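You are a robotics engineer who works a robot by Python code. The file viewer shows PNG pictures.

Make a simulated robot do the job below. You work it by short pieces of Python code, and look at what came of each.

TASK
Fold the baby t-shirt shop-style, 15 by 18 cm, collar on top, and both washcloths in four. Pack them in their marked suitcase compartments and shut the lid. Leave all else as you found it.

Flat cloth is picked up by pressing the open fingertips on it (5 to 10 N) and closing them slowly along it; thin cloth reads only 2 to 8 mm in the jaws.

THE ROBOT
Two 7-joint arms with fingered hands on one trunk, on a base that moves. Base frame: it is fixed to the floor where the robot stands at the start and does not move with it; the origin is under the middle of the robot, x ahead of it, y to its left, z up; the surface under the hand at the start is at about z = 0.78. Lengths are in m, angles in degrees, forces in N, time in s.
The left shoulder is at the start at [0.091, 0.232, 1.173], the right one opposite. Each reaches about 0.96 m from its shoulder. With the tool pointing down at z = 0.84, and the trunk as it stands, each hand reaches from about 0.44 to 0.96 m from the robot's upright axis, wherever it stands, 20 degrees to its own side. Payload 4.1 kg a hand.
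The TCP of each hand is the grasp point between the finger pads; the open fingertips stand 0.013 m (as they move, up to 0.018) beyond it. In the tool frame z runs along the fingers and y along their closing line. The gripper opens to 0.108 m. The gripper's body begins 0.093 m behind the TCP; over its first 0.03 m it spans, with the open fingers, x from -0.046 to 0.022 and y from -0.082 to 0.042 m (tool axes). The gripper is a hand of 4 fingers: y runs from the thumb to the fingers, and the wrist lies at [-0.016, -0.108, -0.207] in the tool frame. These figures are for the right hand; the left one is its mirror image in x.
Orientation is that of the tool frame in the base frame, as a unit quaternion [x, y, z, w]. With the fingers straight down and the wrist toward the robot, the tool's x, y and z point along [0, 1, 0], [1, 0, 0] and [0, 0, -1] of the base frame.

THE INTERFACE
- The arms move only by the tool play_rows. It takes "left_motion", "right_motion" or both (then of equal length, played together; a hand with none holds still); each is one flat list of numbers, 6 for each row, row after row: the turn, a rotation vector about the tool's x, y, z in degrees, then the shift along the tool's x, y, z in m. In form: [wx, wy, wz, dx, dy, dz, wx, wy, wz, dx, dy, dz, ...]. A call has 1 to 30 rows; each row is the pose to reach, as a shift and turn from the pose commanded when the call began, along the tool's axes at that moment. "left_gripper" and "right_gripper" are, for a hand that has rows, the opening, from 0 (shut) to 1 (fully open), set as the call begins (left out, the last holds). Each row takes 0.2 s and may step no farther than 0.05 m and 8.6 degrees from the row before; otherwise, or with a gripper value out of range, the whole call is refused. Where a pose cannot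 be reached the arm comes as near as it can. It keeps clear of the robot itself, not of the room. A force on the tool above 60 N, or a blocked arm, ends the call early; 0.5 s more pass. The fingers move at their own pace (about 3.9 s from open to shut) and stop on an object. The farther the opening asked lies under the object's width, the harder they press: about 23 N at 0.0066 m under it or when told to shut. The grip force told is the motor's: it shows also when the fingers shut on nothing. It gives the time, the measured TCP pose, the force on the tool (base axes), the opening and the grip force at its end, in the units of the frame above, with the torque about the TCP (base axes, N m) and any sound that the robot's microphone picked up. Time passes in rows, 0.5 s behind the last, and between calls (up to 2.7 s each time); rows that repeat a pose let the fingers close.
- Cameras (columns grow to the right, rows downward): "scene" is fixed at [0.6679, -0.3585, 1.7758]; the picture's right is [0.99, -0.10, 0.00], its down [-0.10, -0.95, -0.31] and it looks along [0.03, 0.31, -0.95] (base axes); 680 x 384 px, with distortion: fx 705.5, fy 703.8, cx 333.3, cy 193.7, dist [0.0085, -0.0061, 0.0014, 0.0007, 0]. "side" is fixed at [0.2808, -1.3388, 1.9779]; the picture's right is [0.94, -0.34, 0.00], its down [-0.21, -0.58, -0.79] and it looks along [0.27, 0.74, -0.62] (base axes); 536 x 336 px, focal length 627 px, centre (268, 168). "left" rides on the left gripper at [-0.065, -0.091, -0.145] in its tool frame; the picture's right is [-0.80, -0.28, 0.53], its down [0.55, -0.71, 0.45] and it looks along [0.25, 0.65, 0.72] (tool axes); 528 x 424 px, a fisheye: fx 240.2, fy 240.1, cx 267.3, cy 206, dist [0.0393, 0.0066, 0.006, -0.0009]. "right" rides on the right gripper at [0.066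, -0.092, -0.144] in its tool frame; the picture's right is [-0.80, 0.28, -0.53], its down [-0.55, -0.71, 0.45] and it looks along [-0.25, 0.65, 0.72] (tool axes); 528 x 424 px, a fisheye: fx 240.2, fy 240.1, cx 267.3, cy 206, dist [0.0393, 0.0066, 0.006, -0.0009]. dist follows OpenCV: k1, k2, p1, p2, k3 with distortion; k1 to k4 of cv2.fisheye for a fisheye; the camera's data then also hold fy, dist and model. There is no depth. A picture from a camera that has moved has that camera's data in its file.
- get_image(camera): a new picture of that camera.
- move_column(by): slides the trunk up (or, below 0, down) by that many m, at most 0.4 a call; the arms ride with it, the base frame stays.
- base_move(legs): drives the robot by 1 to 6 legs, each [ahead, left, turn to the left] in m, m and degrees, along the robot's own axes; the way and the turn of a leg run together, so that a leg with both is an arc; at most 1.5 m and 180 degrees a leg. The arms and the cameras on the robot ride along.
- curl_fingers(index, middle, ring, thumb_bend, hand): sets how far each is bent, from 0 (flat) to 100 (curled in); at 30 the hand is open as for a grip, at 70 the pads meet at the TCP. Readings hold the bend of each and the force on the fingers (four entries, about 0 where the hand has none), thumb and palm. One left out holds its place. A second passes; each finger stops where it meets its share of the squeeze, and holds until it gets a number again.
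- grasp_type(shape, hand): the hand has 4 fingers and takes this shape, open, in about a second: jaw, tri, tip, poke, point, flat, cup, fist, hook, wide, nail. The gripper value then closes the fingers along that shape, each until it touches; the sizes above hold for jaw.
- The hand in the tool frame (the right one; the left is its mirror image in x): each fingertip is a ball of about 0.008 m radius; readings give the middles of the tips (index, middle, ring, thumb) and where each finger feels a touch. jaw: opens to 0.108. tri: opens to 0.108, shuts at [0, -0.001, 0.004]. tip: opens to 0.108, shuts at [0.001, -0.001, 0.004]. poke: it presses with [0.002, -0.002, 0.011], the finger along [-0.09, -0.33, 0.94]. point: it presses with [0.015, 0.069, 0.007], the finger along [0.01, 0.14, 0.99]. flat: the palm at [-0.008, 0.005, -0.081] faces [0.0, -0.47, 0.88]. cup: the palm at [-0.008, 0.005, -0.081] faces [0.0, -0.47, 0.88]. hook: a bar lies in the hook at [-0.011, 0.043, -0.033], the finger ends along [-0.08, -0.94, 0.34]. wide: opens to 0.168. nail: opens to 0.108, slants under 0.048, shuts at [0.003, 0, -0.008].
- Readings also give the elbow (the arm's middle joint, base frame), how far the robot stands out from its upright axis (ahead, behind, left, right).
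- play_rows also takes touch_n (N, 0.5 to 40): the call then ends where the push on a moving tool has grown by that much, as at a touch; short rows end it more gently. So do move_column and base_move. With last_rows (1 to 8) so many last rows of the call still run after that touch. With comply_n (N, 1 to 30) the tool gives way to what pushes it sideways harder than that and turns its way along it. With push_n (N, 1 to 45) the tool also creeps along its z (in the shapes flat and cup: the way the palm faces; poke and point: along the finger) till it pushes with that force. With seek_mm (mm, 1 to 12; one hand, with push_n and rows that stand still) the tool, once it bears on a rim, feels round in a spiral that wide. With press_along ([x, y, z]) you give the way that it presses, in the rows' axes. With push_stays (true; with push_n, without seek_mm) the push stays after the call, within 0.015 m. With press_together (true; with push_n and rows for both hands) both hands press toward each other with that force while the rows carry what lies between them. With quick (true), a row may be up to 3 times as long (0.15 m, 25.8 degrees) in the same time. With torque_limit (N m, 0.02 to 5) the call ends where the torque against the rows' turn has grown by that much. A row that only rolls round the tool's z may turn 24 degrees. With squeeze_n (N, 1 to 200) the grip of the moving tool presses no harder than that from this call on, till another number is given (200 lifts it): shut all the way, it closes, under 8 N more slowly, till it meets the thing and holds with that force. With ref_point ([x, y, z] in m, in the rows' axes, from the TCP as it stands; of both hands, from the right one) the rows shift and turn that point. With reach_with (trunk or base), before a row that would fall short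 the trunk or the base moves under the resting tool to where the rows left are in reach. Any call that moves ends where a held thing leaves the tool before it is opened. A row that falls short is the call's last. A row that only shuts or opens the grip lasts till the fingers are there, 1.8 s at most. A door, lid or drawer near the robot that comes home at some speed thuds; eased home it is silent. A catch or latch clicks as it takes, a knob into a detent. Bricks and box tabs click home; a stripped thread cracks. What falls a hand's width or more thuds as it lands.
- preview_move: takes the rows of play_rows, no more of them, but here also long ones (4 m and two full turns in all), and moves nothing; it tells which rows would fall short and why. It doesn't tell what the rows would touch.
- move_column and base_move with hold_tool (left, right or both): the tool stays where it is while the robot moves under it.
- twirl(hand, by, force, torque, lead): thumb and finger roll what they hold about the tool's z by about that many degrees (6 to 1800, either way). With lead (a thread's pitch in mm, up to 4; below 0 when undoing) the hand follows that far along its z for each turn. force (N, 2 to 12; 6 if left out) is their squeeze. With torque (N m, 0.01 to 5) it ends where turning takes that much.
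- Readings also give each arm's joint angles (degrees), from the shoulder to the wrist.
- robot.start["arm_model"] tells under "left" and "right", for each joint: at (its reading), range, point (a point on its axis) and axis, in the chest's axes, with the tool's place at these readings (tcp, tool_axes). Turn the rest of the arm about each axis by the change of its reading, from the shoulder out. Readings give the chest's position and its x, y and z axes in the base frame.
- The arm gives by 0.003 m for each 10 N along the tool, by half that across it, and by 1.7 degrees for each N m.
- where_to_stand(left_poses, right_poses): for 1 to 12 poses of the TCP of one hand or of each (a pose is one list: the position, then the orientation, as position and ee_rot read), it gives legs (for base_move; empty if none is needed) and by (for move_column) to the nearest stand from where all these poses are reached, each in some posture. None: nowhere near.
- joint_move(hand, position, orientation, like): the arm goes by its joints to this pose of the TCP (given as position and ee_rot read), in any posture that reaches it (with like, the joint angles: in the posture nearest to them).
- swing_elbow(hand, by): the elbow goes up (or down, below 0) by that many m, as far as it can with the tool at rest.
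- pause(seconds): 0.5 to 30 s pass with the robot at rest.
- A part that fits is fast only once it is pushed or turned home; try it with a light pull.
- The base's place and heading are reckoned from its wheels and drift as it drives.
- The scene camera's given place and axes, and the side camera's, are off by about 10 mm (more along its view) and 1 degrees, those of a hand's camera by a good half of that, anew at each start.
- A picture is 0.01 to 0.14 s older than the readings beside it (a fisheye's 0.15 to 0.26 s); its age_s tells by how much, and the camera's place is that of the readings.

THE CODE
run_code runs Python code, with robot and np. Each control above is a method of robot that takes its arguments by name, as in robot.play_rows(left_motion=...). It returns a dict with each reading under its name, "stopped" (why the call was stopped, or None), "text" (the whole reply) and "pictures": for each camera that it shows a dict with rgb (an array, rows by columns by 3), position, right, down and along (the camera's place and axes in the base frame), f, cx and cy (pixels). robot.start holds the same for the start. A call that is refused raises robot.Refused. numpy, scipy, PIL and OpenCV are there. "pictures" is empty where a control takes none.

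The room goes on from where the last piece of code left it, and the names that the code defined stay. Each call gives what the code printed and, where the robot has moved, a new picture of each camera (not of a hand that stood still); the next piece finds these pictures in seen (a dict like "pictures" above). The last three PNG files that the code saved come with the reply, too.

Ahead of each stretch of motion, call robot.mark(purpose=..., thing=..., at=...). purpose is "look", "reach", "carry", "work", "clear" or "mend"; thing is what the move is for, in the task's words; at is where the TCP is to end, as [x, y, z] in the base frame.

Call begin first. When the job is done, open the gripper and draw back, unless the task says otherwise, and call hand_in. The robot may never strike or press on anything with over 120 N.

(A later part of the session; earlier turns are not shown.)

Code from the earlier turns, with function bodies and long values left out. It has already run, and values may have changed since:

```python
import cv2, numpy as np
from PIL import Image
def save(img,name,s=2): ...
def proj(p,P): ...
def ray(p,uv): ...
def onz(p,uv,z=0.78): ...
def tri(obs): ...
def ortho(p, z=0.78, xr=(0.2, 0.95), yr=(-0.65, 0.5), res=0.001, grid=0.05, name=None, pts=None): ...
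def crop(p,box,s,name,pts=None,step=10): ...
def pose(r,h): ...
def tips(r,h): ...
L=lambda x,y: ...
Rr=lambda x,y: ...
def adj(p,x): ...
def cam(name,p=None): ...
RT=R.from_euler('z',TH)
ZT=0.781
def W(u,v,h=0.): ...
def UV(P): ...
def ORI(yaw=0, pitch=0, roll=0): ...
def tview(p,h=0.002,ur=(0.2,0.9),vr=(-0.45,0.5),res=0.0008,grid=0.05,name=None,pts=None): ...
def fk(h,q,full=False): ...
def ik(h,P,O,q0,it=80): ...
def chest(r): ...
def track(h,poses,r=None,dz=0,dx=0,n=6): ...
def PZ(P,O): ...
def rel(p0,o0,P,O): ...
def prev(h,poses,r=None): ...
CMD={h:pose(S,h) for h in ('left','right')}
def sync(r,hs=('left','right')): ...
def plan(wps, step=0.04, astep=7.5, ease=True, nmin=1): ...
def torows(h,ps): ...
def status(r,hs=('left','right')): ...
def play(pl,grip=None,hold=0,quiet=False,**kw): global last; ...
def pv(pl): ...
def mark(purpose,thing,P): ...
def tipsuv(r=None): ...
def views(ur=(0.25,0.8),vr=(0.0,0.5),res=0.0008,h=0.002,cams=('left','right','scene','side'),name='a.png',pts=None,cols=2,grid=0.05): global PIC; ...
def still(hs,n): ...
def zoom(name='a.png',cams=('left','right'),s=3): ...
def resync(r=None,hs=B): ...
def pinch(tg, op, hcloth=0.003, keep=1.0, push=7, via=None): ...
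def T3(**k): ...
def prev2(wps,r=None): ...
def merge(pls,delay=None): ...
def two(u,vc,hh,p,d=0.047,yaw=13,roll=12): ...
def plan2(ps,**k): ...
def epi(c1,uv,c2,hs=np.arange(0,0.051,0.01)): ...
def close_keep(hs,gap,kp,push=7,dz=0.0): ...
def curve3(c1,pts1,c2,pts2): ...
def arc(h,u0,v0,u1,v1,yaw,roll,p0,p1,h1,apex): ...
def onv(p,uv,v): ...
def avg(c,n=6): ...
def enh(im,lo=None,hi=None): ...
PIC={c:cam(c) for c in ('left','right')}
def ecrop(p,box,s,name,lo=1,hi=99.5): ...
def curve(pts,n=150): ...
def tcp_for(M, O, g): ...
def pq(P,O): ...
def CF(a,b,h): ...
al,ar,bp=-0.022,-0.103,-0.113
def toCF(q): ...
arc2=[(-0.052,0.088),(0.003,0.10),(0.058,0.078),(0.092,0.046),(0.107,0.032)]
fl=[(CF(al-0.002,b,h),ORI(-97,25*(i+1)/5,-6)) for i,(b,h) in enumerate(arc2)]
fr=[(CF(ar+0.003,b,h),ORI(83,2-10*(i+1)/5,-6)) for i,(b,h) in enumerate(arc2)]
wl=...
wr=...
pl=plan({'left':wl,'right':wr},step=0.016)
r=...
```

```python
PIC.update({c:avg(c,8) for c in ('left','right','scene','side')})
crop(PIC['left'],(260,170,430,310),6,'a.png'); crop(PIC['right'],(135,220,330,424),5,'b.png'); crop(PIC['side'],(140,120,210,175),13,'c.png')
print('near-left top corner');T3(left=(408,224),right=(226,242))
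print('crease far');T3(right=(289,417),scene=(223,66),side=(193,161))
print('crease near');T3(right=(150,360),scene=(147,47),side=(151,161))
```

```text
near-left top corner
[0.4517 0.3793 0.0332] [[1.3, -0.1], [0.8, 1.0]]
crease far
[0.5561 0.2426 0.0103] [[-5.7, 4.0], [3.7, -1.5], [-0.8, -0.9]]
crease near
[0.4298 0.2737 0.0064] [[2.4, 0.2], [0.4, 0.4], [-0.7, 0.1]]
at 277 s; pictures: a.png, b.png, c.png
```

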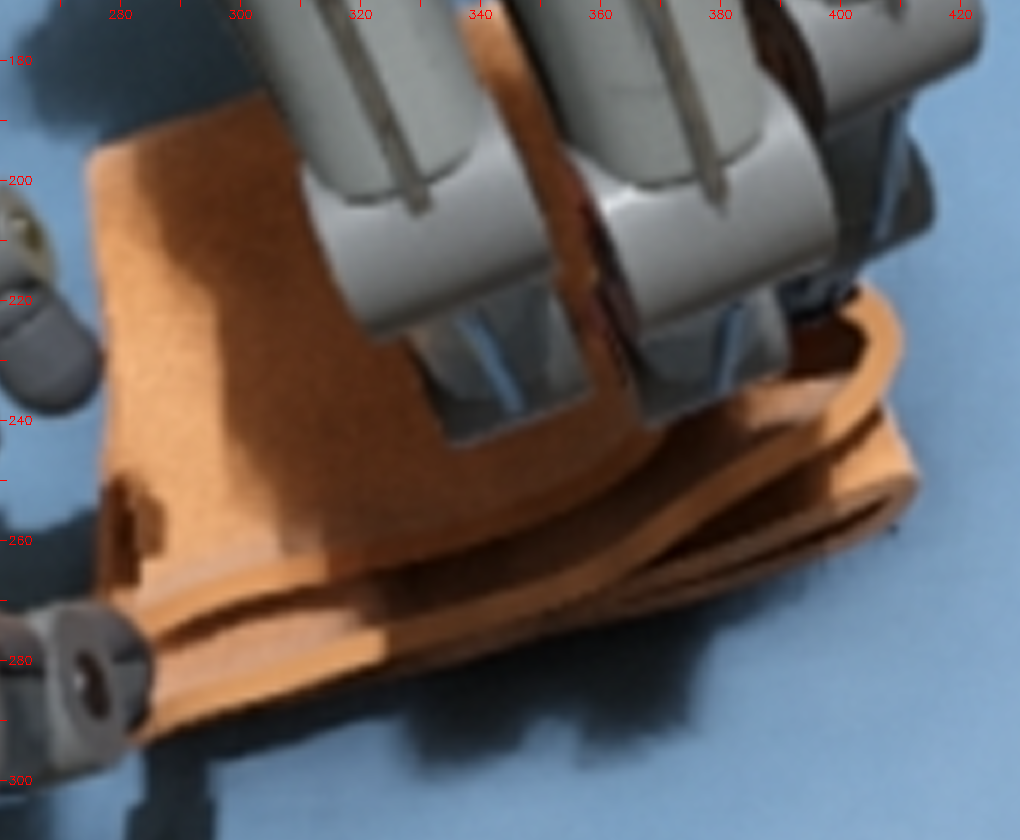

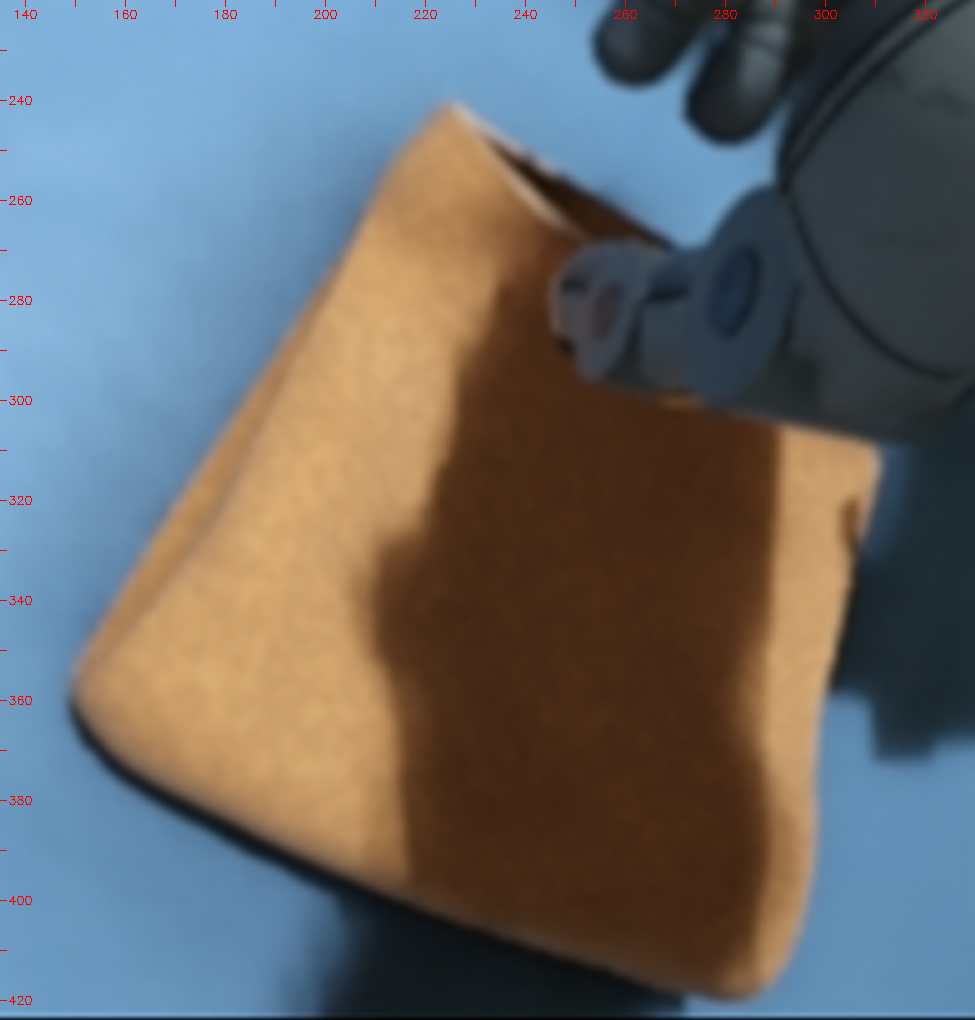

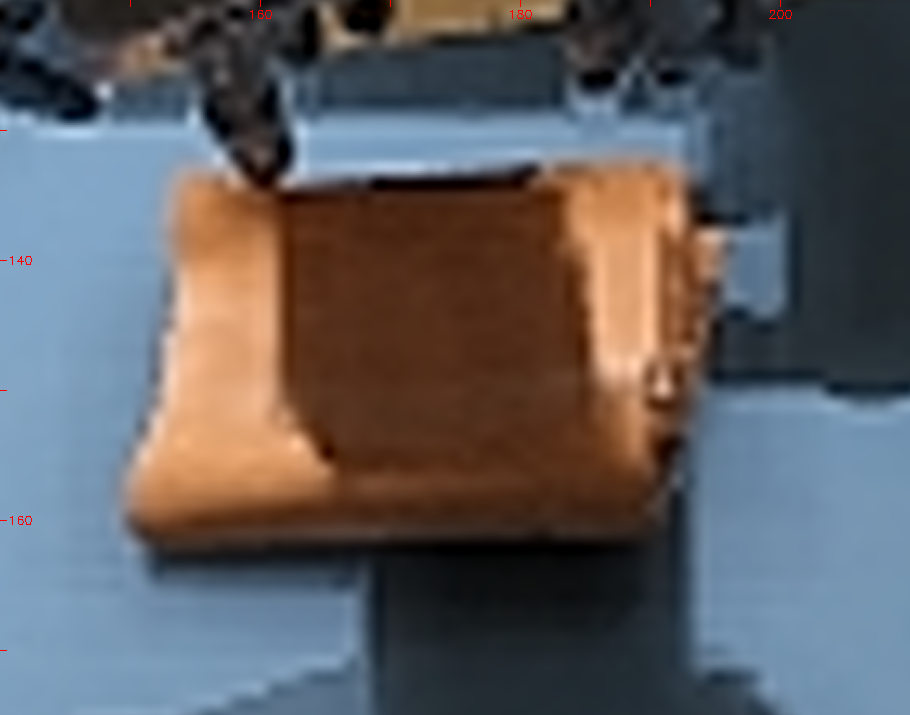

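```python
OC=ORI(77,8,0); Pc=W(0.495,0.267,0.022)
wr=[(W(0.482,0.30,0.078),ORI(80,6,-2)),(W(0.494,0.264,0.052),OC),(Pc,OC)]
wl=[(W(0.575,0.385,0.10),ORI(-80,12,-8)),(W(0.59,0.395,0.125),ORI(-66,10,-10)),(W(0.595,0.40,0.135),ORI(-60,10,-10))]
plA=plan({'left':wl,'right':wr},step=0.028); pv(plA)
car=[(W(0.497,0.285,0.08),ORI(77,10,0)),(W(0.52,0.24,0.17),ORI(68,14,0)),(W(0.60,0.0,0.225),ORI(38,18,0)),(W(0.68,-0.22,0.225),ORI(8,22,0)),(W(0.70,-0.282,0.20),ORI(0,26,0)),(W(0.70,-0.282,0.15),ORI(0,28,0)),(W(0.63,-0.282,0.06),ORI(0,15,0))]
pv(plan({'right':wr+car,'left':wl+[wl[-1]]*len(car)}))
ims=[tview(PIC[c],0.028,(0.53,0.80),(-0.40,-0.15),0.0005,grid=0.05) for c in ('side','scene')]
Image.fromarray(np.hstack(ims)).save('a.png')
```

```text
6 rows: every row is in reach
30 rows: every row is in reach
at 277 s; pictures: scene, side, a.png
```

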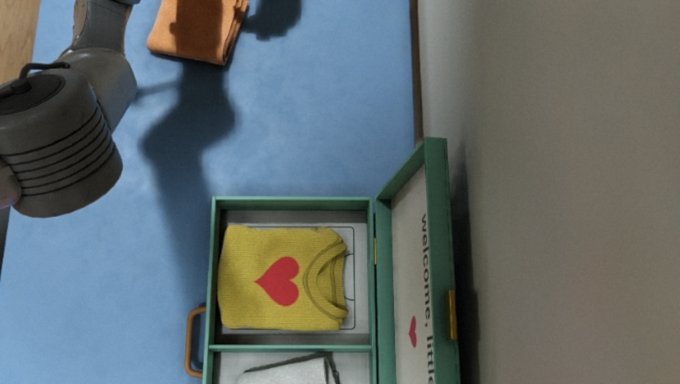

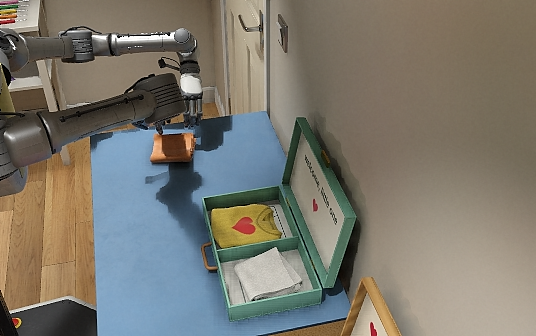

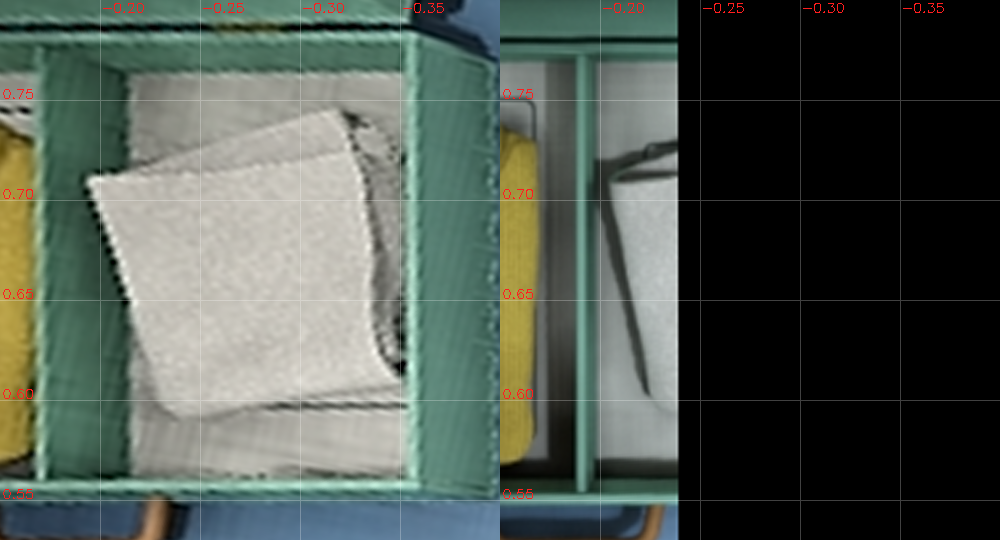

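```python
mark('reach','orange washcloth, crease',Pc)
r=play(plA,grip={'right':0.30},quiet=True)
if not r['stopped']: r=play(still(['right'],3),push_n=7)
print([t.round(4) for t in tipsuv(r)[4:]])
PIC.update({c:avg(c,4) for c in ('left','right')})
Image.fromarray(np.hstack([cv2.resize(PIC['left']['rgb'][100:370,258:528],None,fx=3,fy=3,interpolation=cv2.INTER_CUBIC),cv2.resize(PIC['right']['rgb'][100:370,130:400],None,fx=3,fy=3,interpolation=cv2.INTER_CUBIC)])).save('a.png')
```

```text
right uvh [0.4945 0.267  0.0205] err [-0.0005  0.     -0.0015] 0.1 F [1.5, -0.3, 3.7] w 0.0304 gf 0.0 ff [0.0, 0.0, 0.1, 0.1, 0.0, 0.0] q [76, 17, -106, 93, 21, -26, 68]
t 279.9 stopped None []
[array([0.4917, 0.2918, 0.0197]), array([0.5084, 0.2884, 0.0194]), array([0.5265, 0.2835, 0.0236]), array([0.4904, 0.2434, 0.0142])]
at 280 s; pictures: scene, right, left, side, a.png
```

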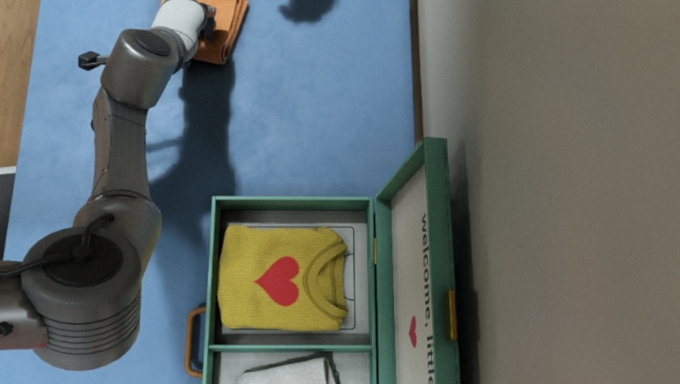

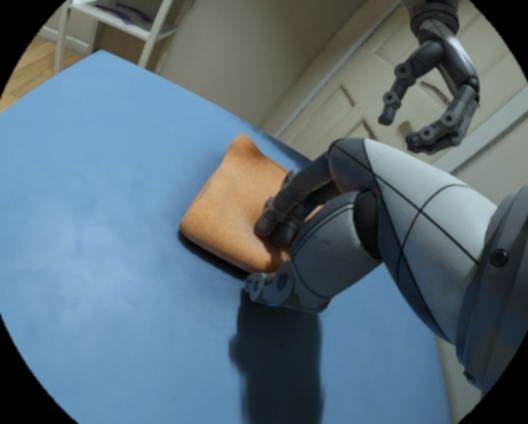

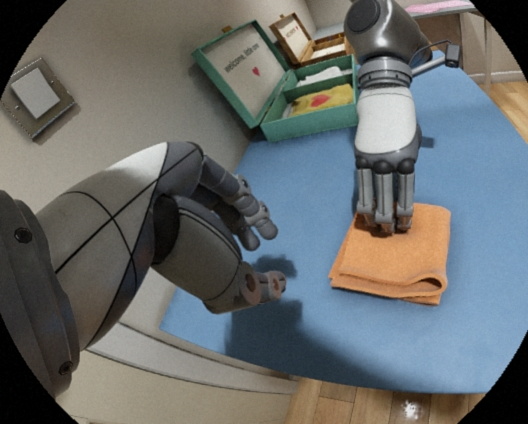

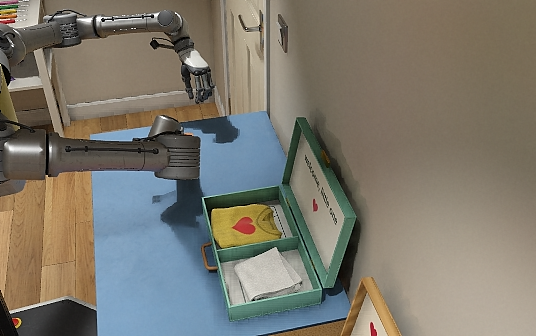

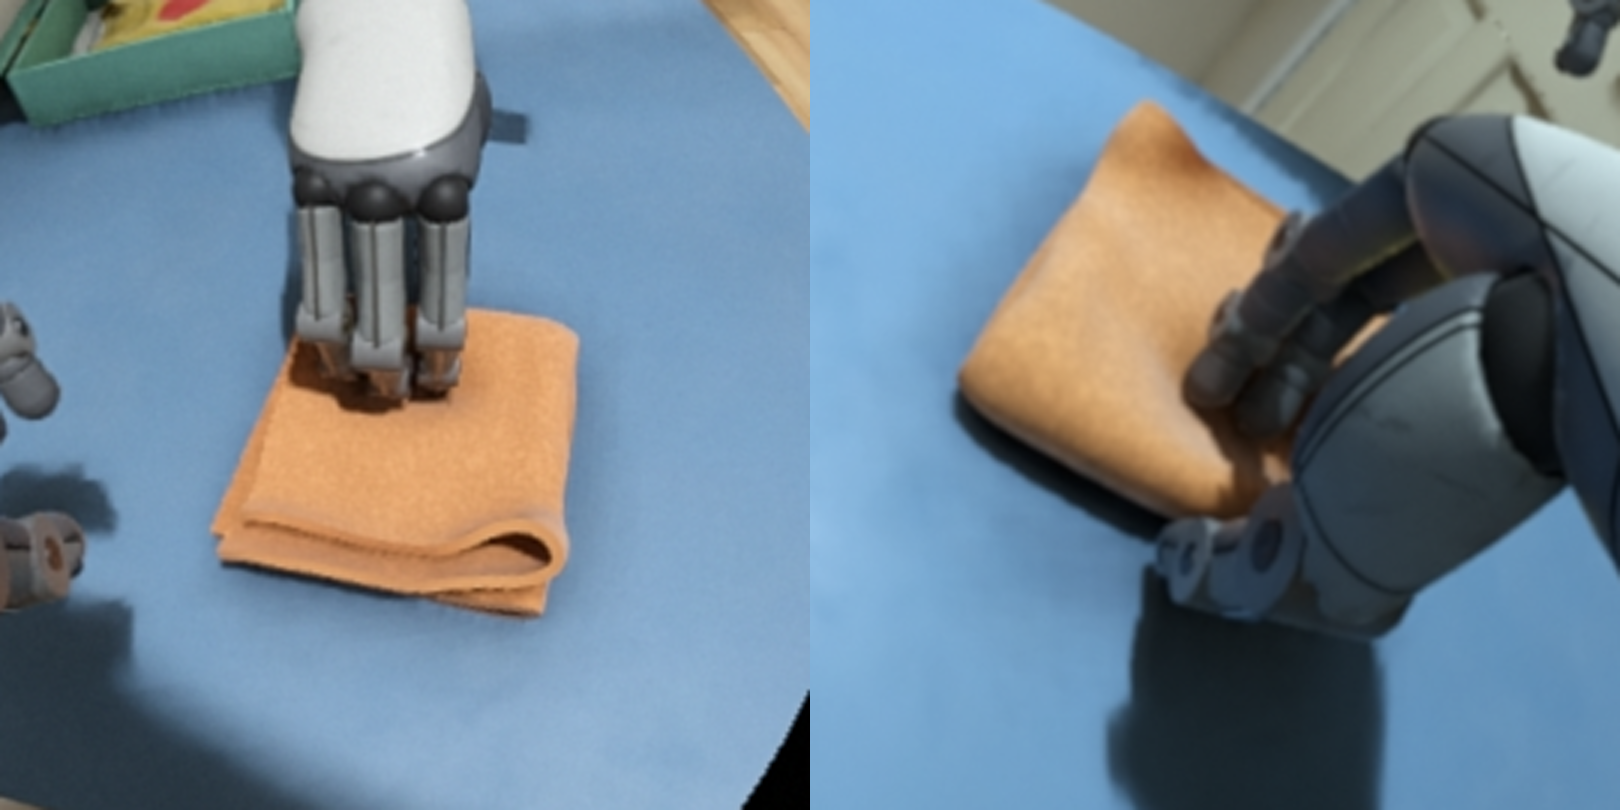

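```python
r=close_keep(['right'],0.030,-1,push=7)
print([t.round(4) for t in tipsuv(r)[4:]])
mark('carry','orange washcloth',W(0.63,-0.282,0.06))
pl=plan({'right':[(W(0.502,0.295,0.07),ORI(77,10,0)),(W(0.52,0.27,0.17),ORI(70,16,0))]},step=0.028)
if pv(pl): r=play(pl)
PIC.update({c:avg(c,2) for c in ('left','right','scene','side')})
PIC.update({c:avg(c,3) for c in ('left','right','scene','side')})
Image.fromarray(np.hstack([cv2.resize(PIC['left']['rgb'][0:270,258:528],None,fx=3,fy=3,interpolation=cv2.INTER_CUBIC),cv2.resize(PIC['right']['rgb'][130:400,100:370],None,fx=3,fy=3,interpolation=cv2.INTER_CUBIC)])).save('a.png')
```

```text
right uvh [0.4979 0.2849 0.0217] err [-0.001   0.0006 -0.0003] 0.2 F [-0.9, -1.4, 6.3] w 0.0 gf 22.8 ff [0.0, 0.0, 0.0, 0.1, 0.1, 0.0] q [77, 14, -106, 90, 23, -24, 68]
t 282.0 stopped None []
[array([0.4945, 0.2908, 0.0183]), array([0.5091, 0.289 , 0.0188]), array([0.5252, 0.2799, 0.0227]), array([0.4948, 0.2706, 0.0157])]
7 rows: every row is in reach
right uvh [0.5204 0.2705 0.1707] err [0.0004 0.0005 0.0007] 0.3 F [1.2, -0.3, -1.3] w 0.0 gf 22.6 ff [0.0, 0.0, 0.0, 0.1, 0.1, 0.0] q [83, 26, -96, 106, 22, -35, 74]
t 283.9 stopped None []
at 286 s; pictures: scene, right, side, a.png
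```

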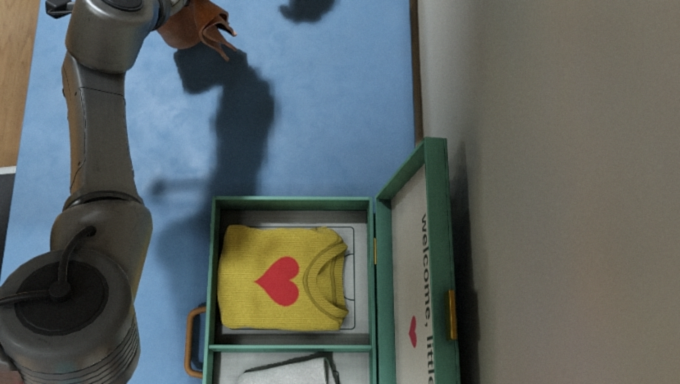

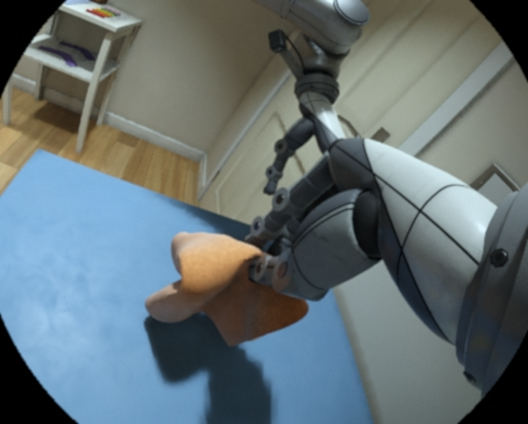

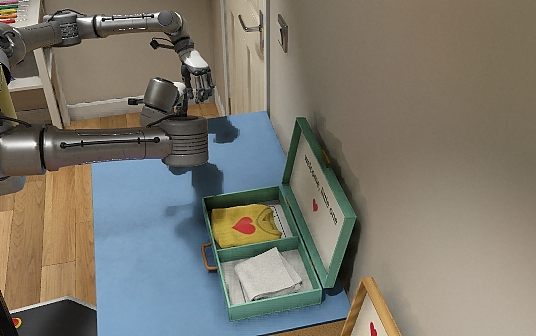

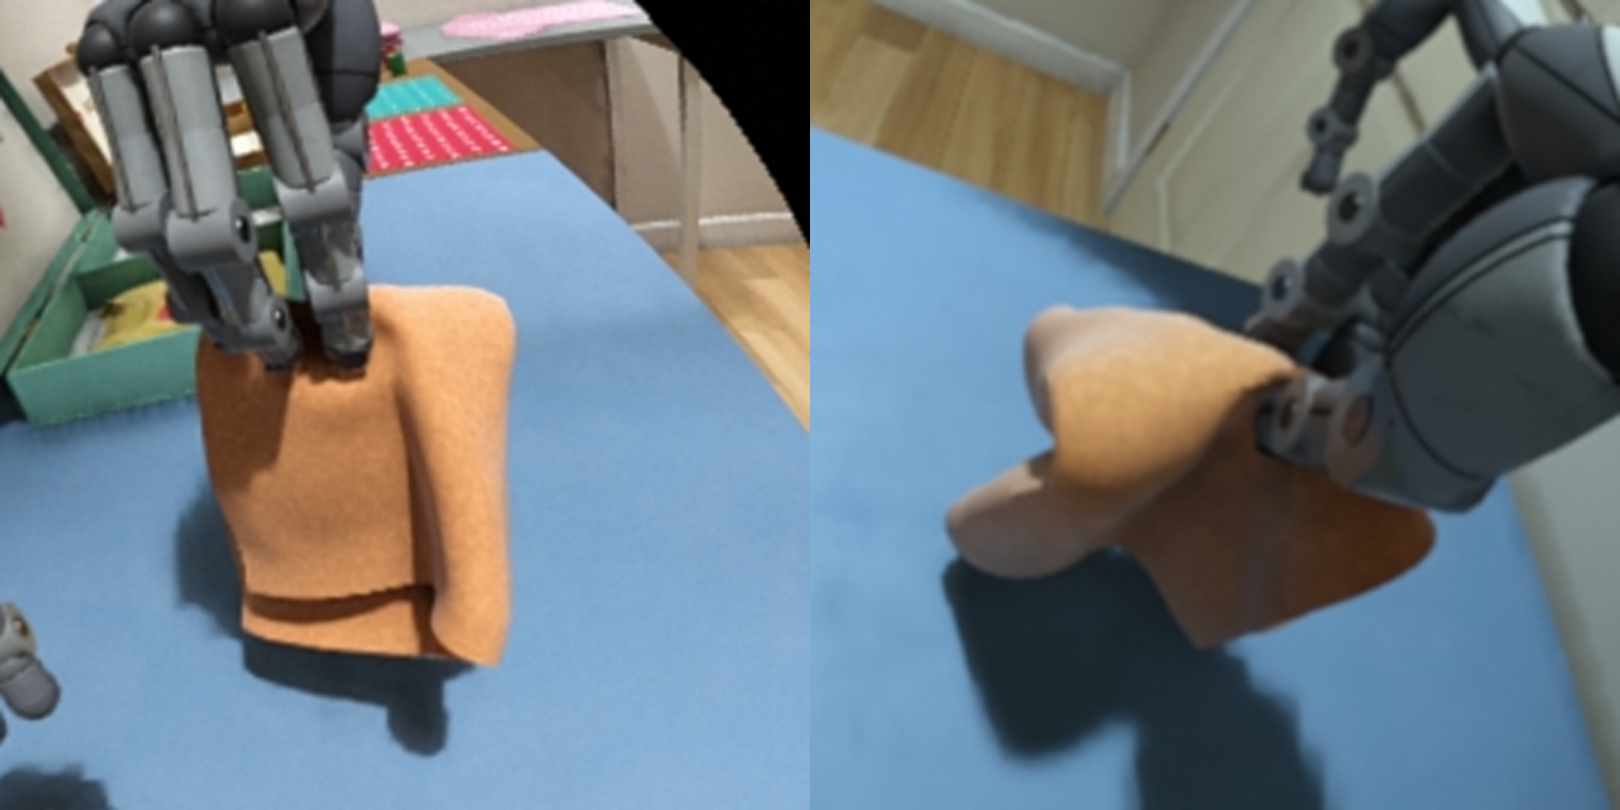

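```python
PIC.update({c:avg(c,6) for c in ('left','right','scene','side')})
crop(PIC['scene'],(140,0,260,90),8,'a.png'); crop(PIC['left'],(305,70,445,240),6,'b.png'); crop(PIC['right'],(135,215,320,360),5.5,'c.png')
T3(left=(424,221),right=(174,243))
T3(left=(339,208),scene=(225,60))
```

```text
[0.4745 0.3314 0.0756] [[-1.1, -0.2], [-0.9, -0.4]]
[0.5669 0.2512 0.0168] [[9.0, -2.7], [8.4, -2.4]]
at 286 s; pictures: a.png, b.png, c.png
```

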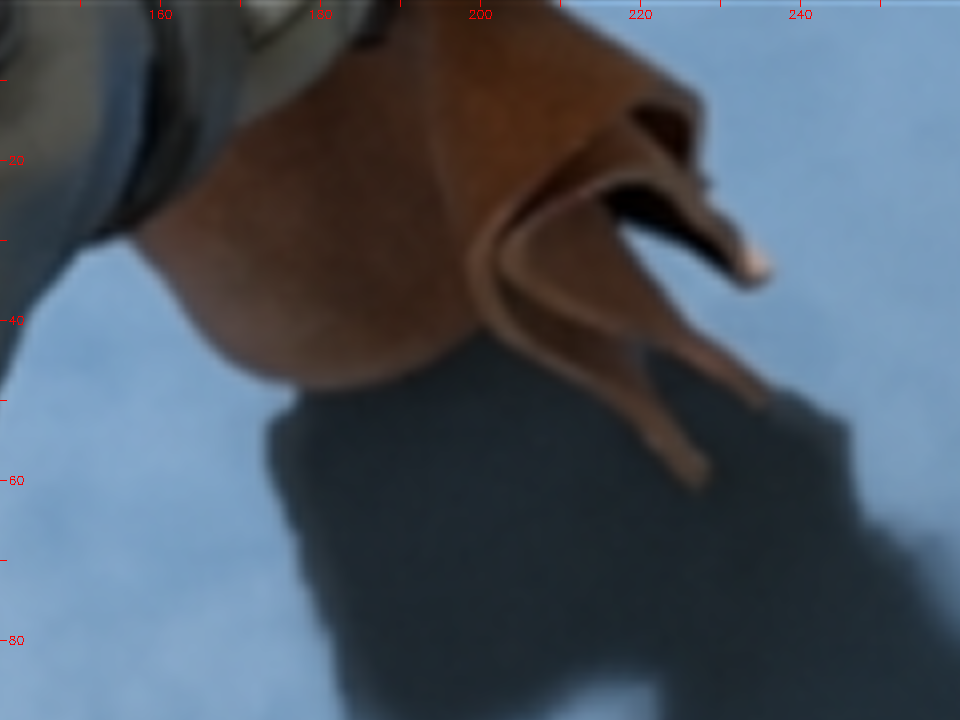

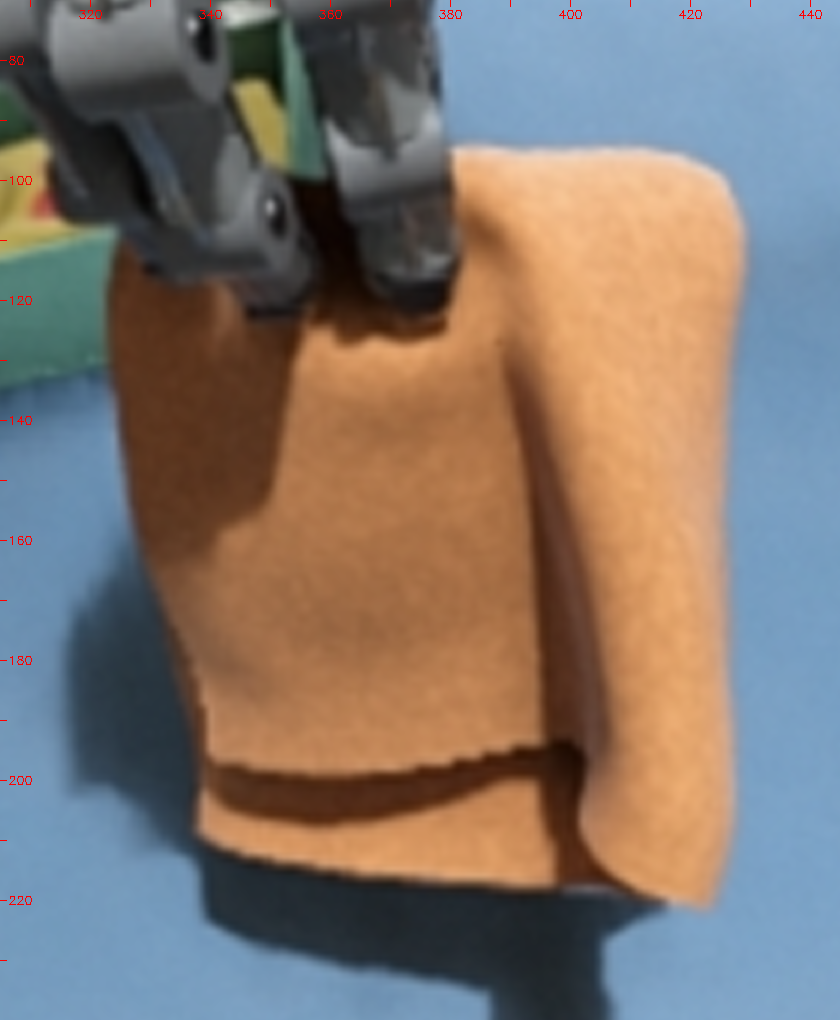

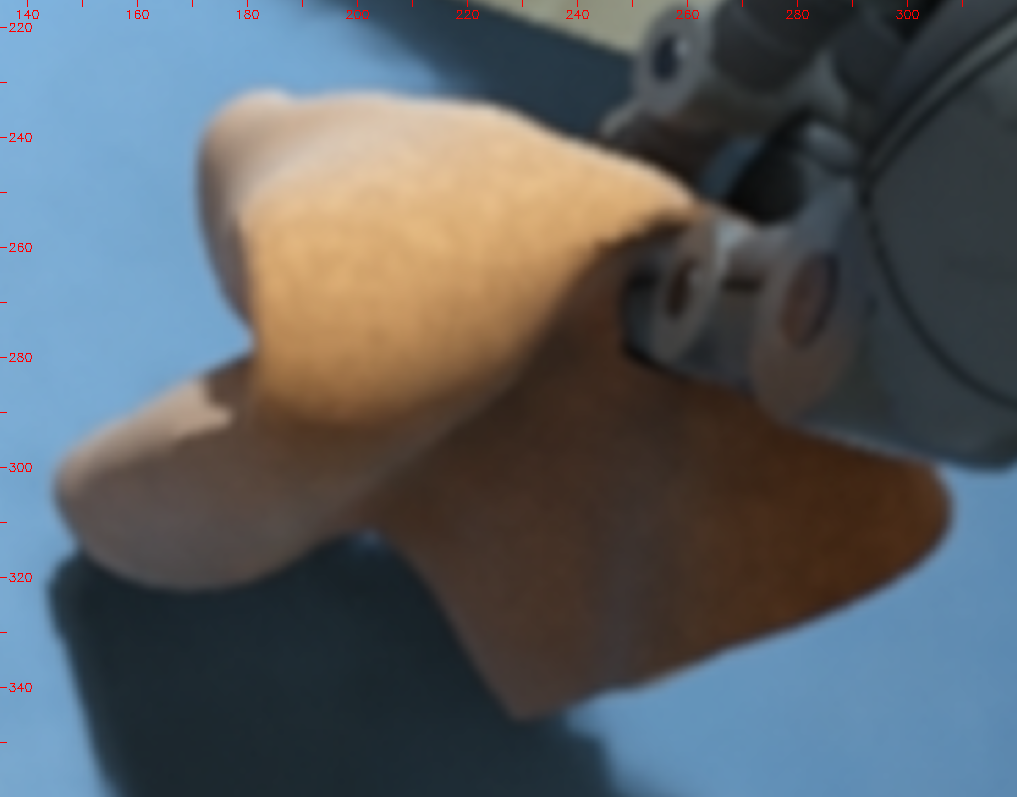

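```python
Pt,Ot=CMD['right']
def rel(q):
    d=RT.apply(q-UV(Pt)); y=np.radians(70); f=np.array([np.cos(y),np.sin(y)]); e=q-UV(Pt); return np.array([e[:2]@f,e[:2]@np.array([-f[1],f[0]]),e[2]]).round(3)
for k in [dict(right=(230,345),scene=(228,60)),dict(right=(146,303),scene=(157,30)),dict(right=(172,321),scene=(180,48)),dict(right=(307,306),scene=(199,35)),dict(left=(424,221),right=(174,243)),dict(left=(339,208),scene=(235,34)),dict(left=(340,197),scene=(228,22)),dict(left=(339,208),scene=(235,50))]:
    print(k); print('   fwd,left,up',rel(T3(**k)))
```

```text
{'right': (230, 345), 'scene': (228, 60)}
[0.5608 0.2398 0.0302] [[-0.0, 0.1], [0.0, -0.1]]
   fwd,left,up [-0.014 -0.049 -0.14 ]
{'right': (146, 303), 'scene': (157, 30)}
[0.4573 0.2662 0.0656] [[1.8, -2.8], [-0.7, 2.0]]
   fwd,left,up [-0.025  0.058 -0.104]
{'right': (172, 321), 'scene': (180, 48)}
[0.4886 0.2573 0.0381] [[-0.9, 1.6], [0.5, -1.2]]
   fwd,left,up [-0.023  0.025 -0.132]
{'right': (307, 306), 'scene': (199, 35)}
[0.5405 0.2184 0.1674] [[-3.7, 20.3], [0.3, -11.0]]
   fwd,left,up [-0.041 -0.037 -0.003]
{'left': (424, 221), 'right': (174, 243)}
[0.4745 0.3314 0.0756] [[-1.1, -0.2], [-0.9, -0.4]]
   fwd,left,up [ 0.042  0.064 -0.094]
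{'left': (339, 208), 'scene': (235, 34)}
[0.5715 0.2778 0.0425] [[0.3, -0.1], [0.2, -0.1]]
   fwd,left,up [ 0.025 -0.046 -0.127]
{'left': (340, 197), 'scene': (228, 22)}
[0.5639 0.283  0.0681] [[0.4, -0.1], [0.3, -0.1]]
   fwd,left,up [ 0.027 -0.037 -0.102]
{'left': (339, 208), 'scene': (235, 50)}
[0.5736 0.2612 0.0249] [[2.7, -0.8], [2.4, -0.7]]
   fwd,left,up [ 0.01  -0.053 -0.145]
at 286 s; pictures: none, as the robot has not moved
```

```python
car=[(W(0.555,0.15,0.215),ORI(55,18,0)),(W(0.62,-0.05,0.225),ORI(32,21,0)),(W(0.69,-0.235,0.22),ORI(9,25,0)),(W(0.722,-0.289,0.195),ORI(3,28,0))]
pl=plan({'right':car},step=0.035)
if pv(pl): r=play(pl)
PIC.update({c:avg(c,2) for c in ('left','right','scene','side')})
PIC.update({c:avg(c,5) for c in ('left','right','scene','side')})
crop(PIC['right'],(100,180,400,424),3.5,'a.png'); crop(PIC['side'],(210,170,350,325),6,'b.png')
```

```text
Traceback (most recent call last):
  File "code125", line 3, in <module>
    if pv(pl): r=play(pl)
       ~~^^^^
  File "code8", line 45, in pv
    t=robot.preview_move(**{h+'_motion':torows(h,[pl[h][i] for i in idx]) for h in pl})['text']
                                        ~~~~~~^^^^^^^^^^^^^^^^^^^^^^^^^^^
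  File "code8", line 24, in torows
    for P,O in ps: rows+=rel(*CMD[h],P,O)
                         ~~~^^^^^^^^^^^^^
TypeError: rel() takes 1 positional argument but 4 were given
at 286 s; pictures: none, as the robot has not moved
```

```python
def rel(p0,o0,P,O): return list(np.degrees((o0.inv()*O).as_rotvec()))+list(o0.inv().apply(P-p0))
pl=plan({'right':car},step=0.035)
if pv(pl): r=play(pl)
PIC.update({c:avg(c,2) for c in ('left','right','scene','side')})
PIC.update({c:avg(c,5) for c in ('left','right','scene','side')})
crop(PIC['right'],(100,180,400,424),3.5,'a.png'); crop(PIC['side'],(210,170,350,325),6,'b.png')
```

```text
20 rows: every row is in reach
right uvh [ 0.7221 -0.2889  0.1964] err [0.0001 0.0001 0.0014] 0.4 F [2.0, 0.2, 0.8] w 0.0 gf 23.4 ff [0.1, 0.0, 0.0, 0.0, 0.0, 0.0] q [55, 81, -84, 114, -6, -46, 108]
t 291.0 stopped None []
at 292 s; pictures: scene, right, side, a.png, b.png
```

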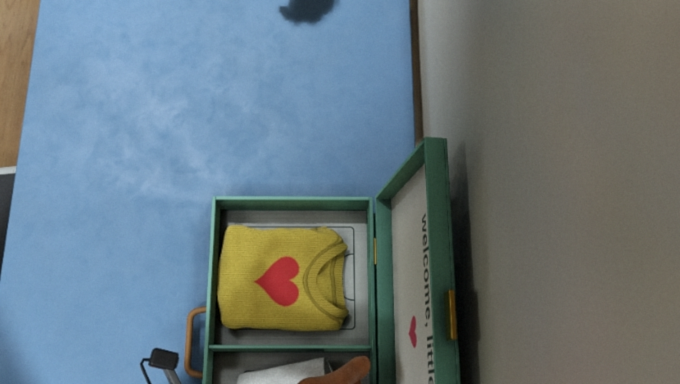

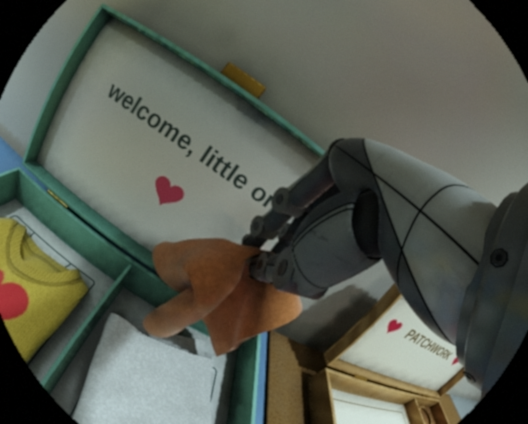

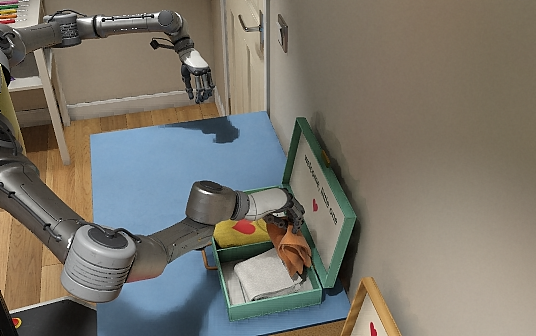

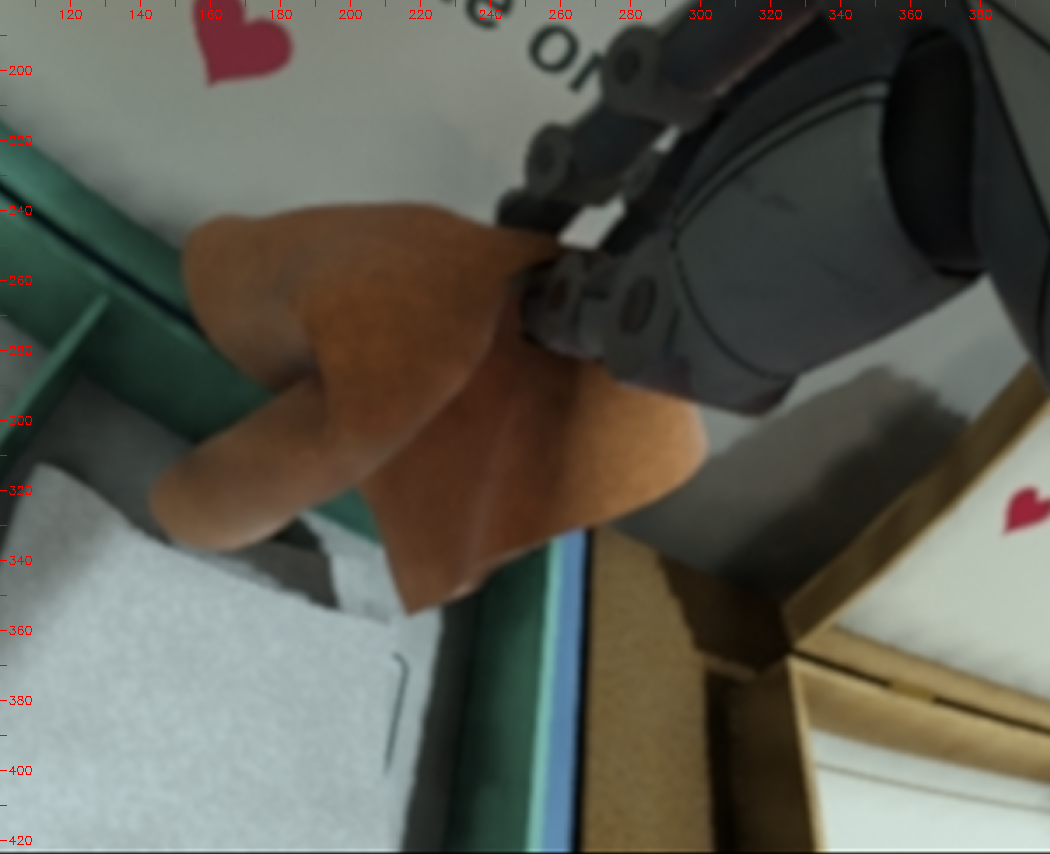

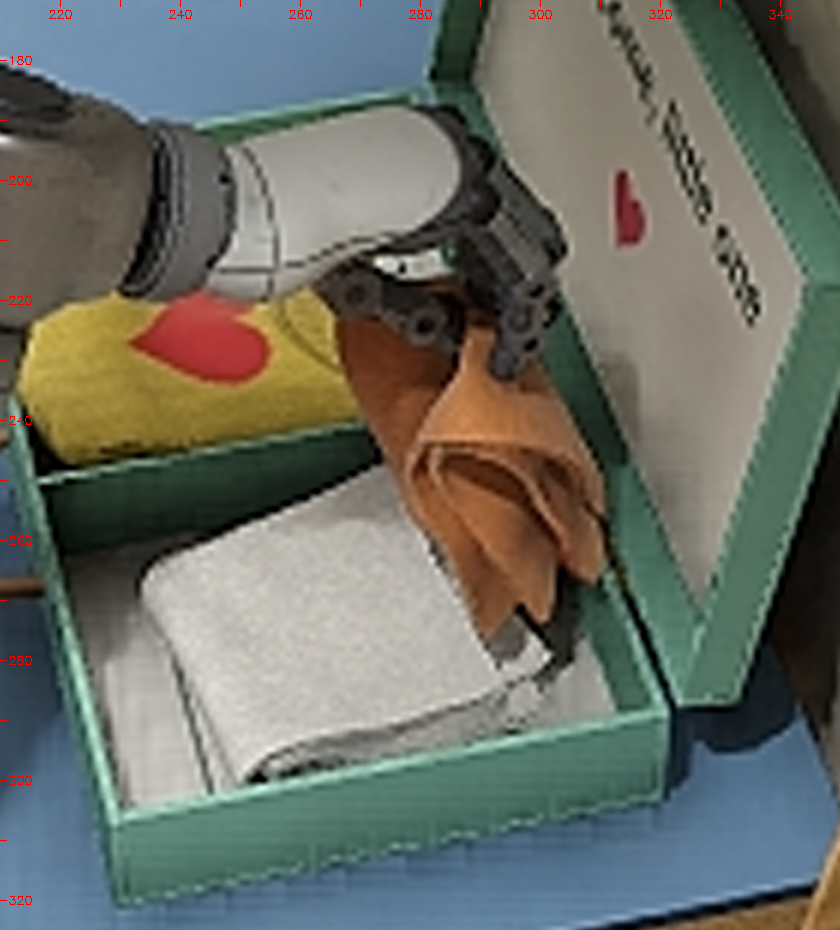

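```python
print('orange low corner'); T3(right=(216.5,355.5),side=(291,277))
print('white far-left top corner'); T3(right=(112,313),side=(274,247),scene=(324,358))
print('white far-right top corner'); T3(right=(216,368),side=(293.5,282))
print('white far-right lower corner'); T3(right=(226,352),side=(301.5,279))
for h in (0.04,0.06,0.08): print(h,[UV(onz(PIC['right'],uv,ZT+h)).round(3) for uv in [(143,322),(163,337),(185,328)]])
crop(PIC['left'],(290,0,400,110),8,'a.png')
```

```text
orange low corner
[ 0.7178 -0.325   0.0549] [[-0.2, 1.7], [0.6, -0.5]]
white far-left top corner
[ 0.7074 -0.2076  0.0433] [[-1.4, 1.6], [1.4, -0.6], [-1.5, 0.4]]
white far-right top corner
[ 0.7174 -0.3331  0.0408] [[0.6, -3.3], [-1.3, 1.0]]
white far-right lower corner
[ 0.7366 -0.3368  0.0506] [[0.4, -2.9], [-1.1, 0.9]]
0.04 [array([ 0.723, -0.24 ,  0.04 ]), array([ 0.719, -0.266,  0.04 ]), array([ 0.744, -0.285,  0.04 ])]
0.06 [array([ 0.711, -0.239,  0.06 ]), array([ 0.707, -0.263,  0.06 ]), array([ 0.73 , -0.281,  0.06 ])]
0.08 [array([ 0.698, -0.239,  0.08 ]), array([ 0.695, -0.261,  0.08 ]), array([ 0.716, -0.276,  0.08 ])]
at 292 s; pictures: a.png
```

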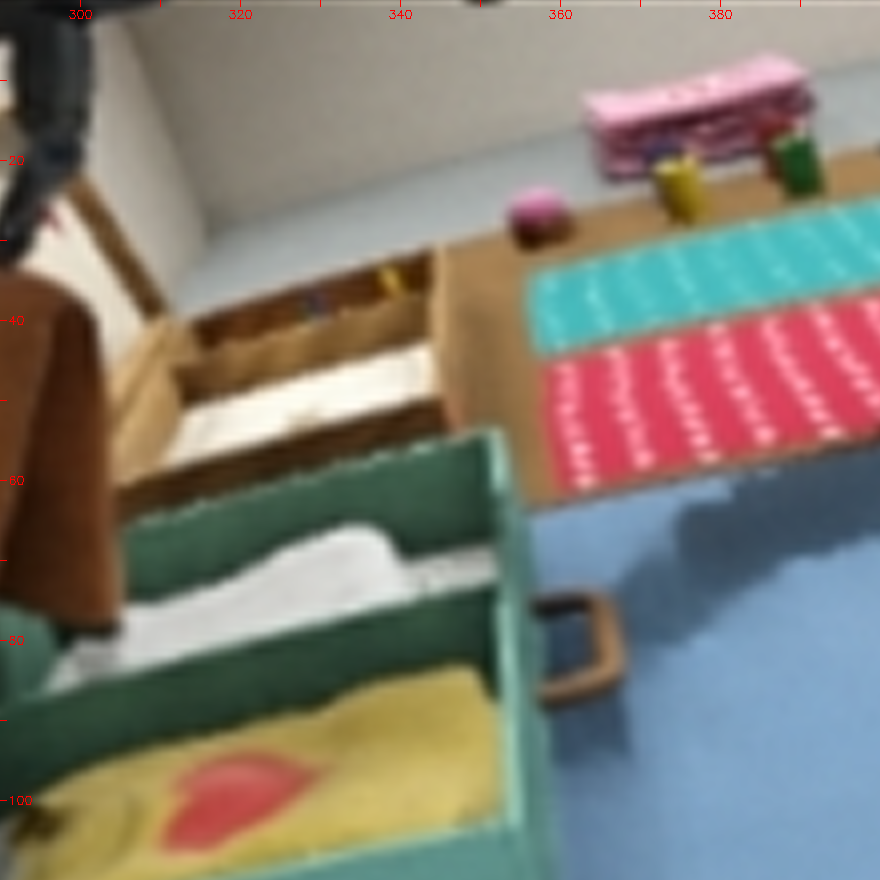

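```python
w=[(W(0.733,-0.290,0.176),ORI(3,28,0)),(W(0.718,-0.290,0.161),ORI(3,28,0)),(W(0.683,-0.290,0.147),ORI(3,27,0)),(W(0.646,-0.290,0.118),ORI(3,24,0))]
pl=plan({'right':w},step=0.016)
if pv(pl): r=play(pl)
PIC.update({c:avg(c,2) for c in ('left','right','scene','side')})
PIC.update({c:avg(c,5) for c in ('left','right','scene','side')})
crop(PIC['right'],(80,130,380,400),3.5,'a.png'); crop(PIC['side'],(210,190,350,325),6.5,'b.png'); crop(PIC['scene'],(200,320,400,384),5,'c.png')
```

```text
9 rows: every row is in reach
right uvh [ 0.6463 -0.2895  0.1189] err [0.0003 0.0004 0.0009] 0.3 F [1.8, 0.3, 0.5] w 0.0 gf 23.4 ff [0.0, 0.0, 0.1, 0.0, 0.0, 0.0] q [45, 81, -85, 120, -16, -51, 114]
t 293.8 stopped None []
at 294 s; pictures: scene, right, side, a.png, b.png, c.png
```

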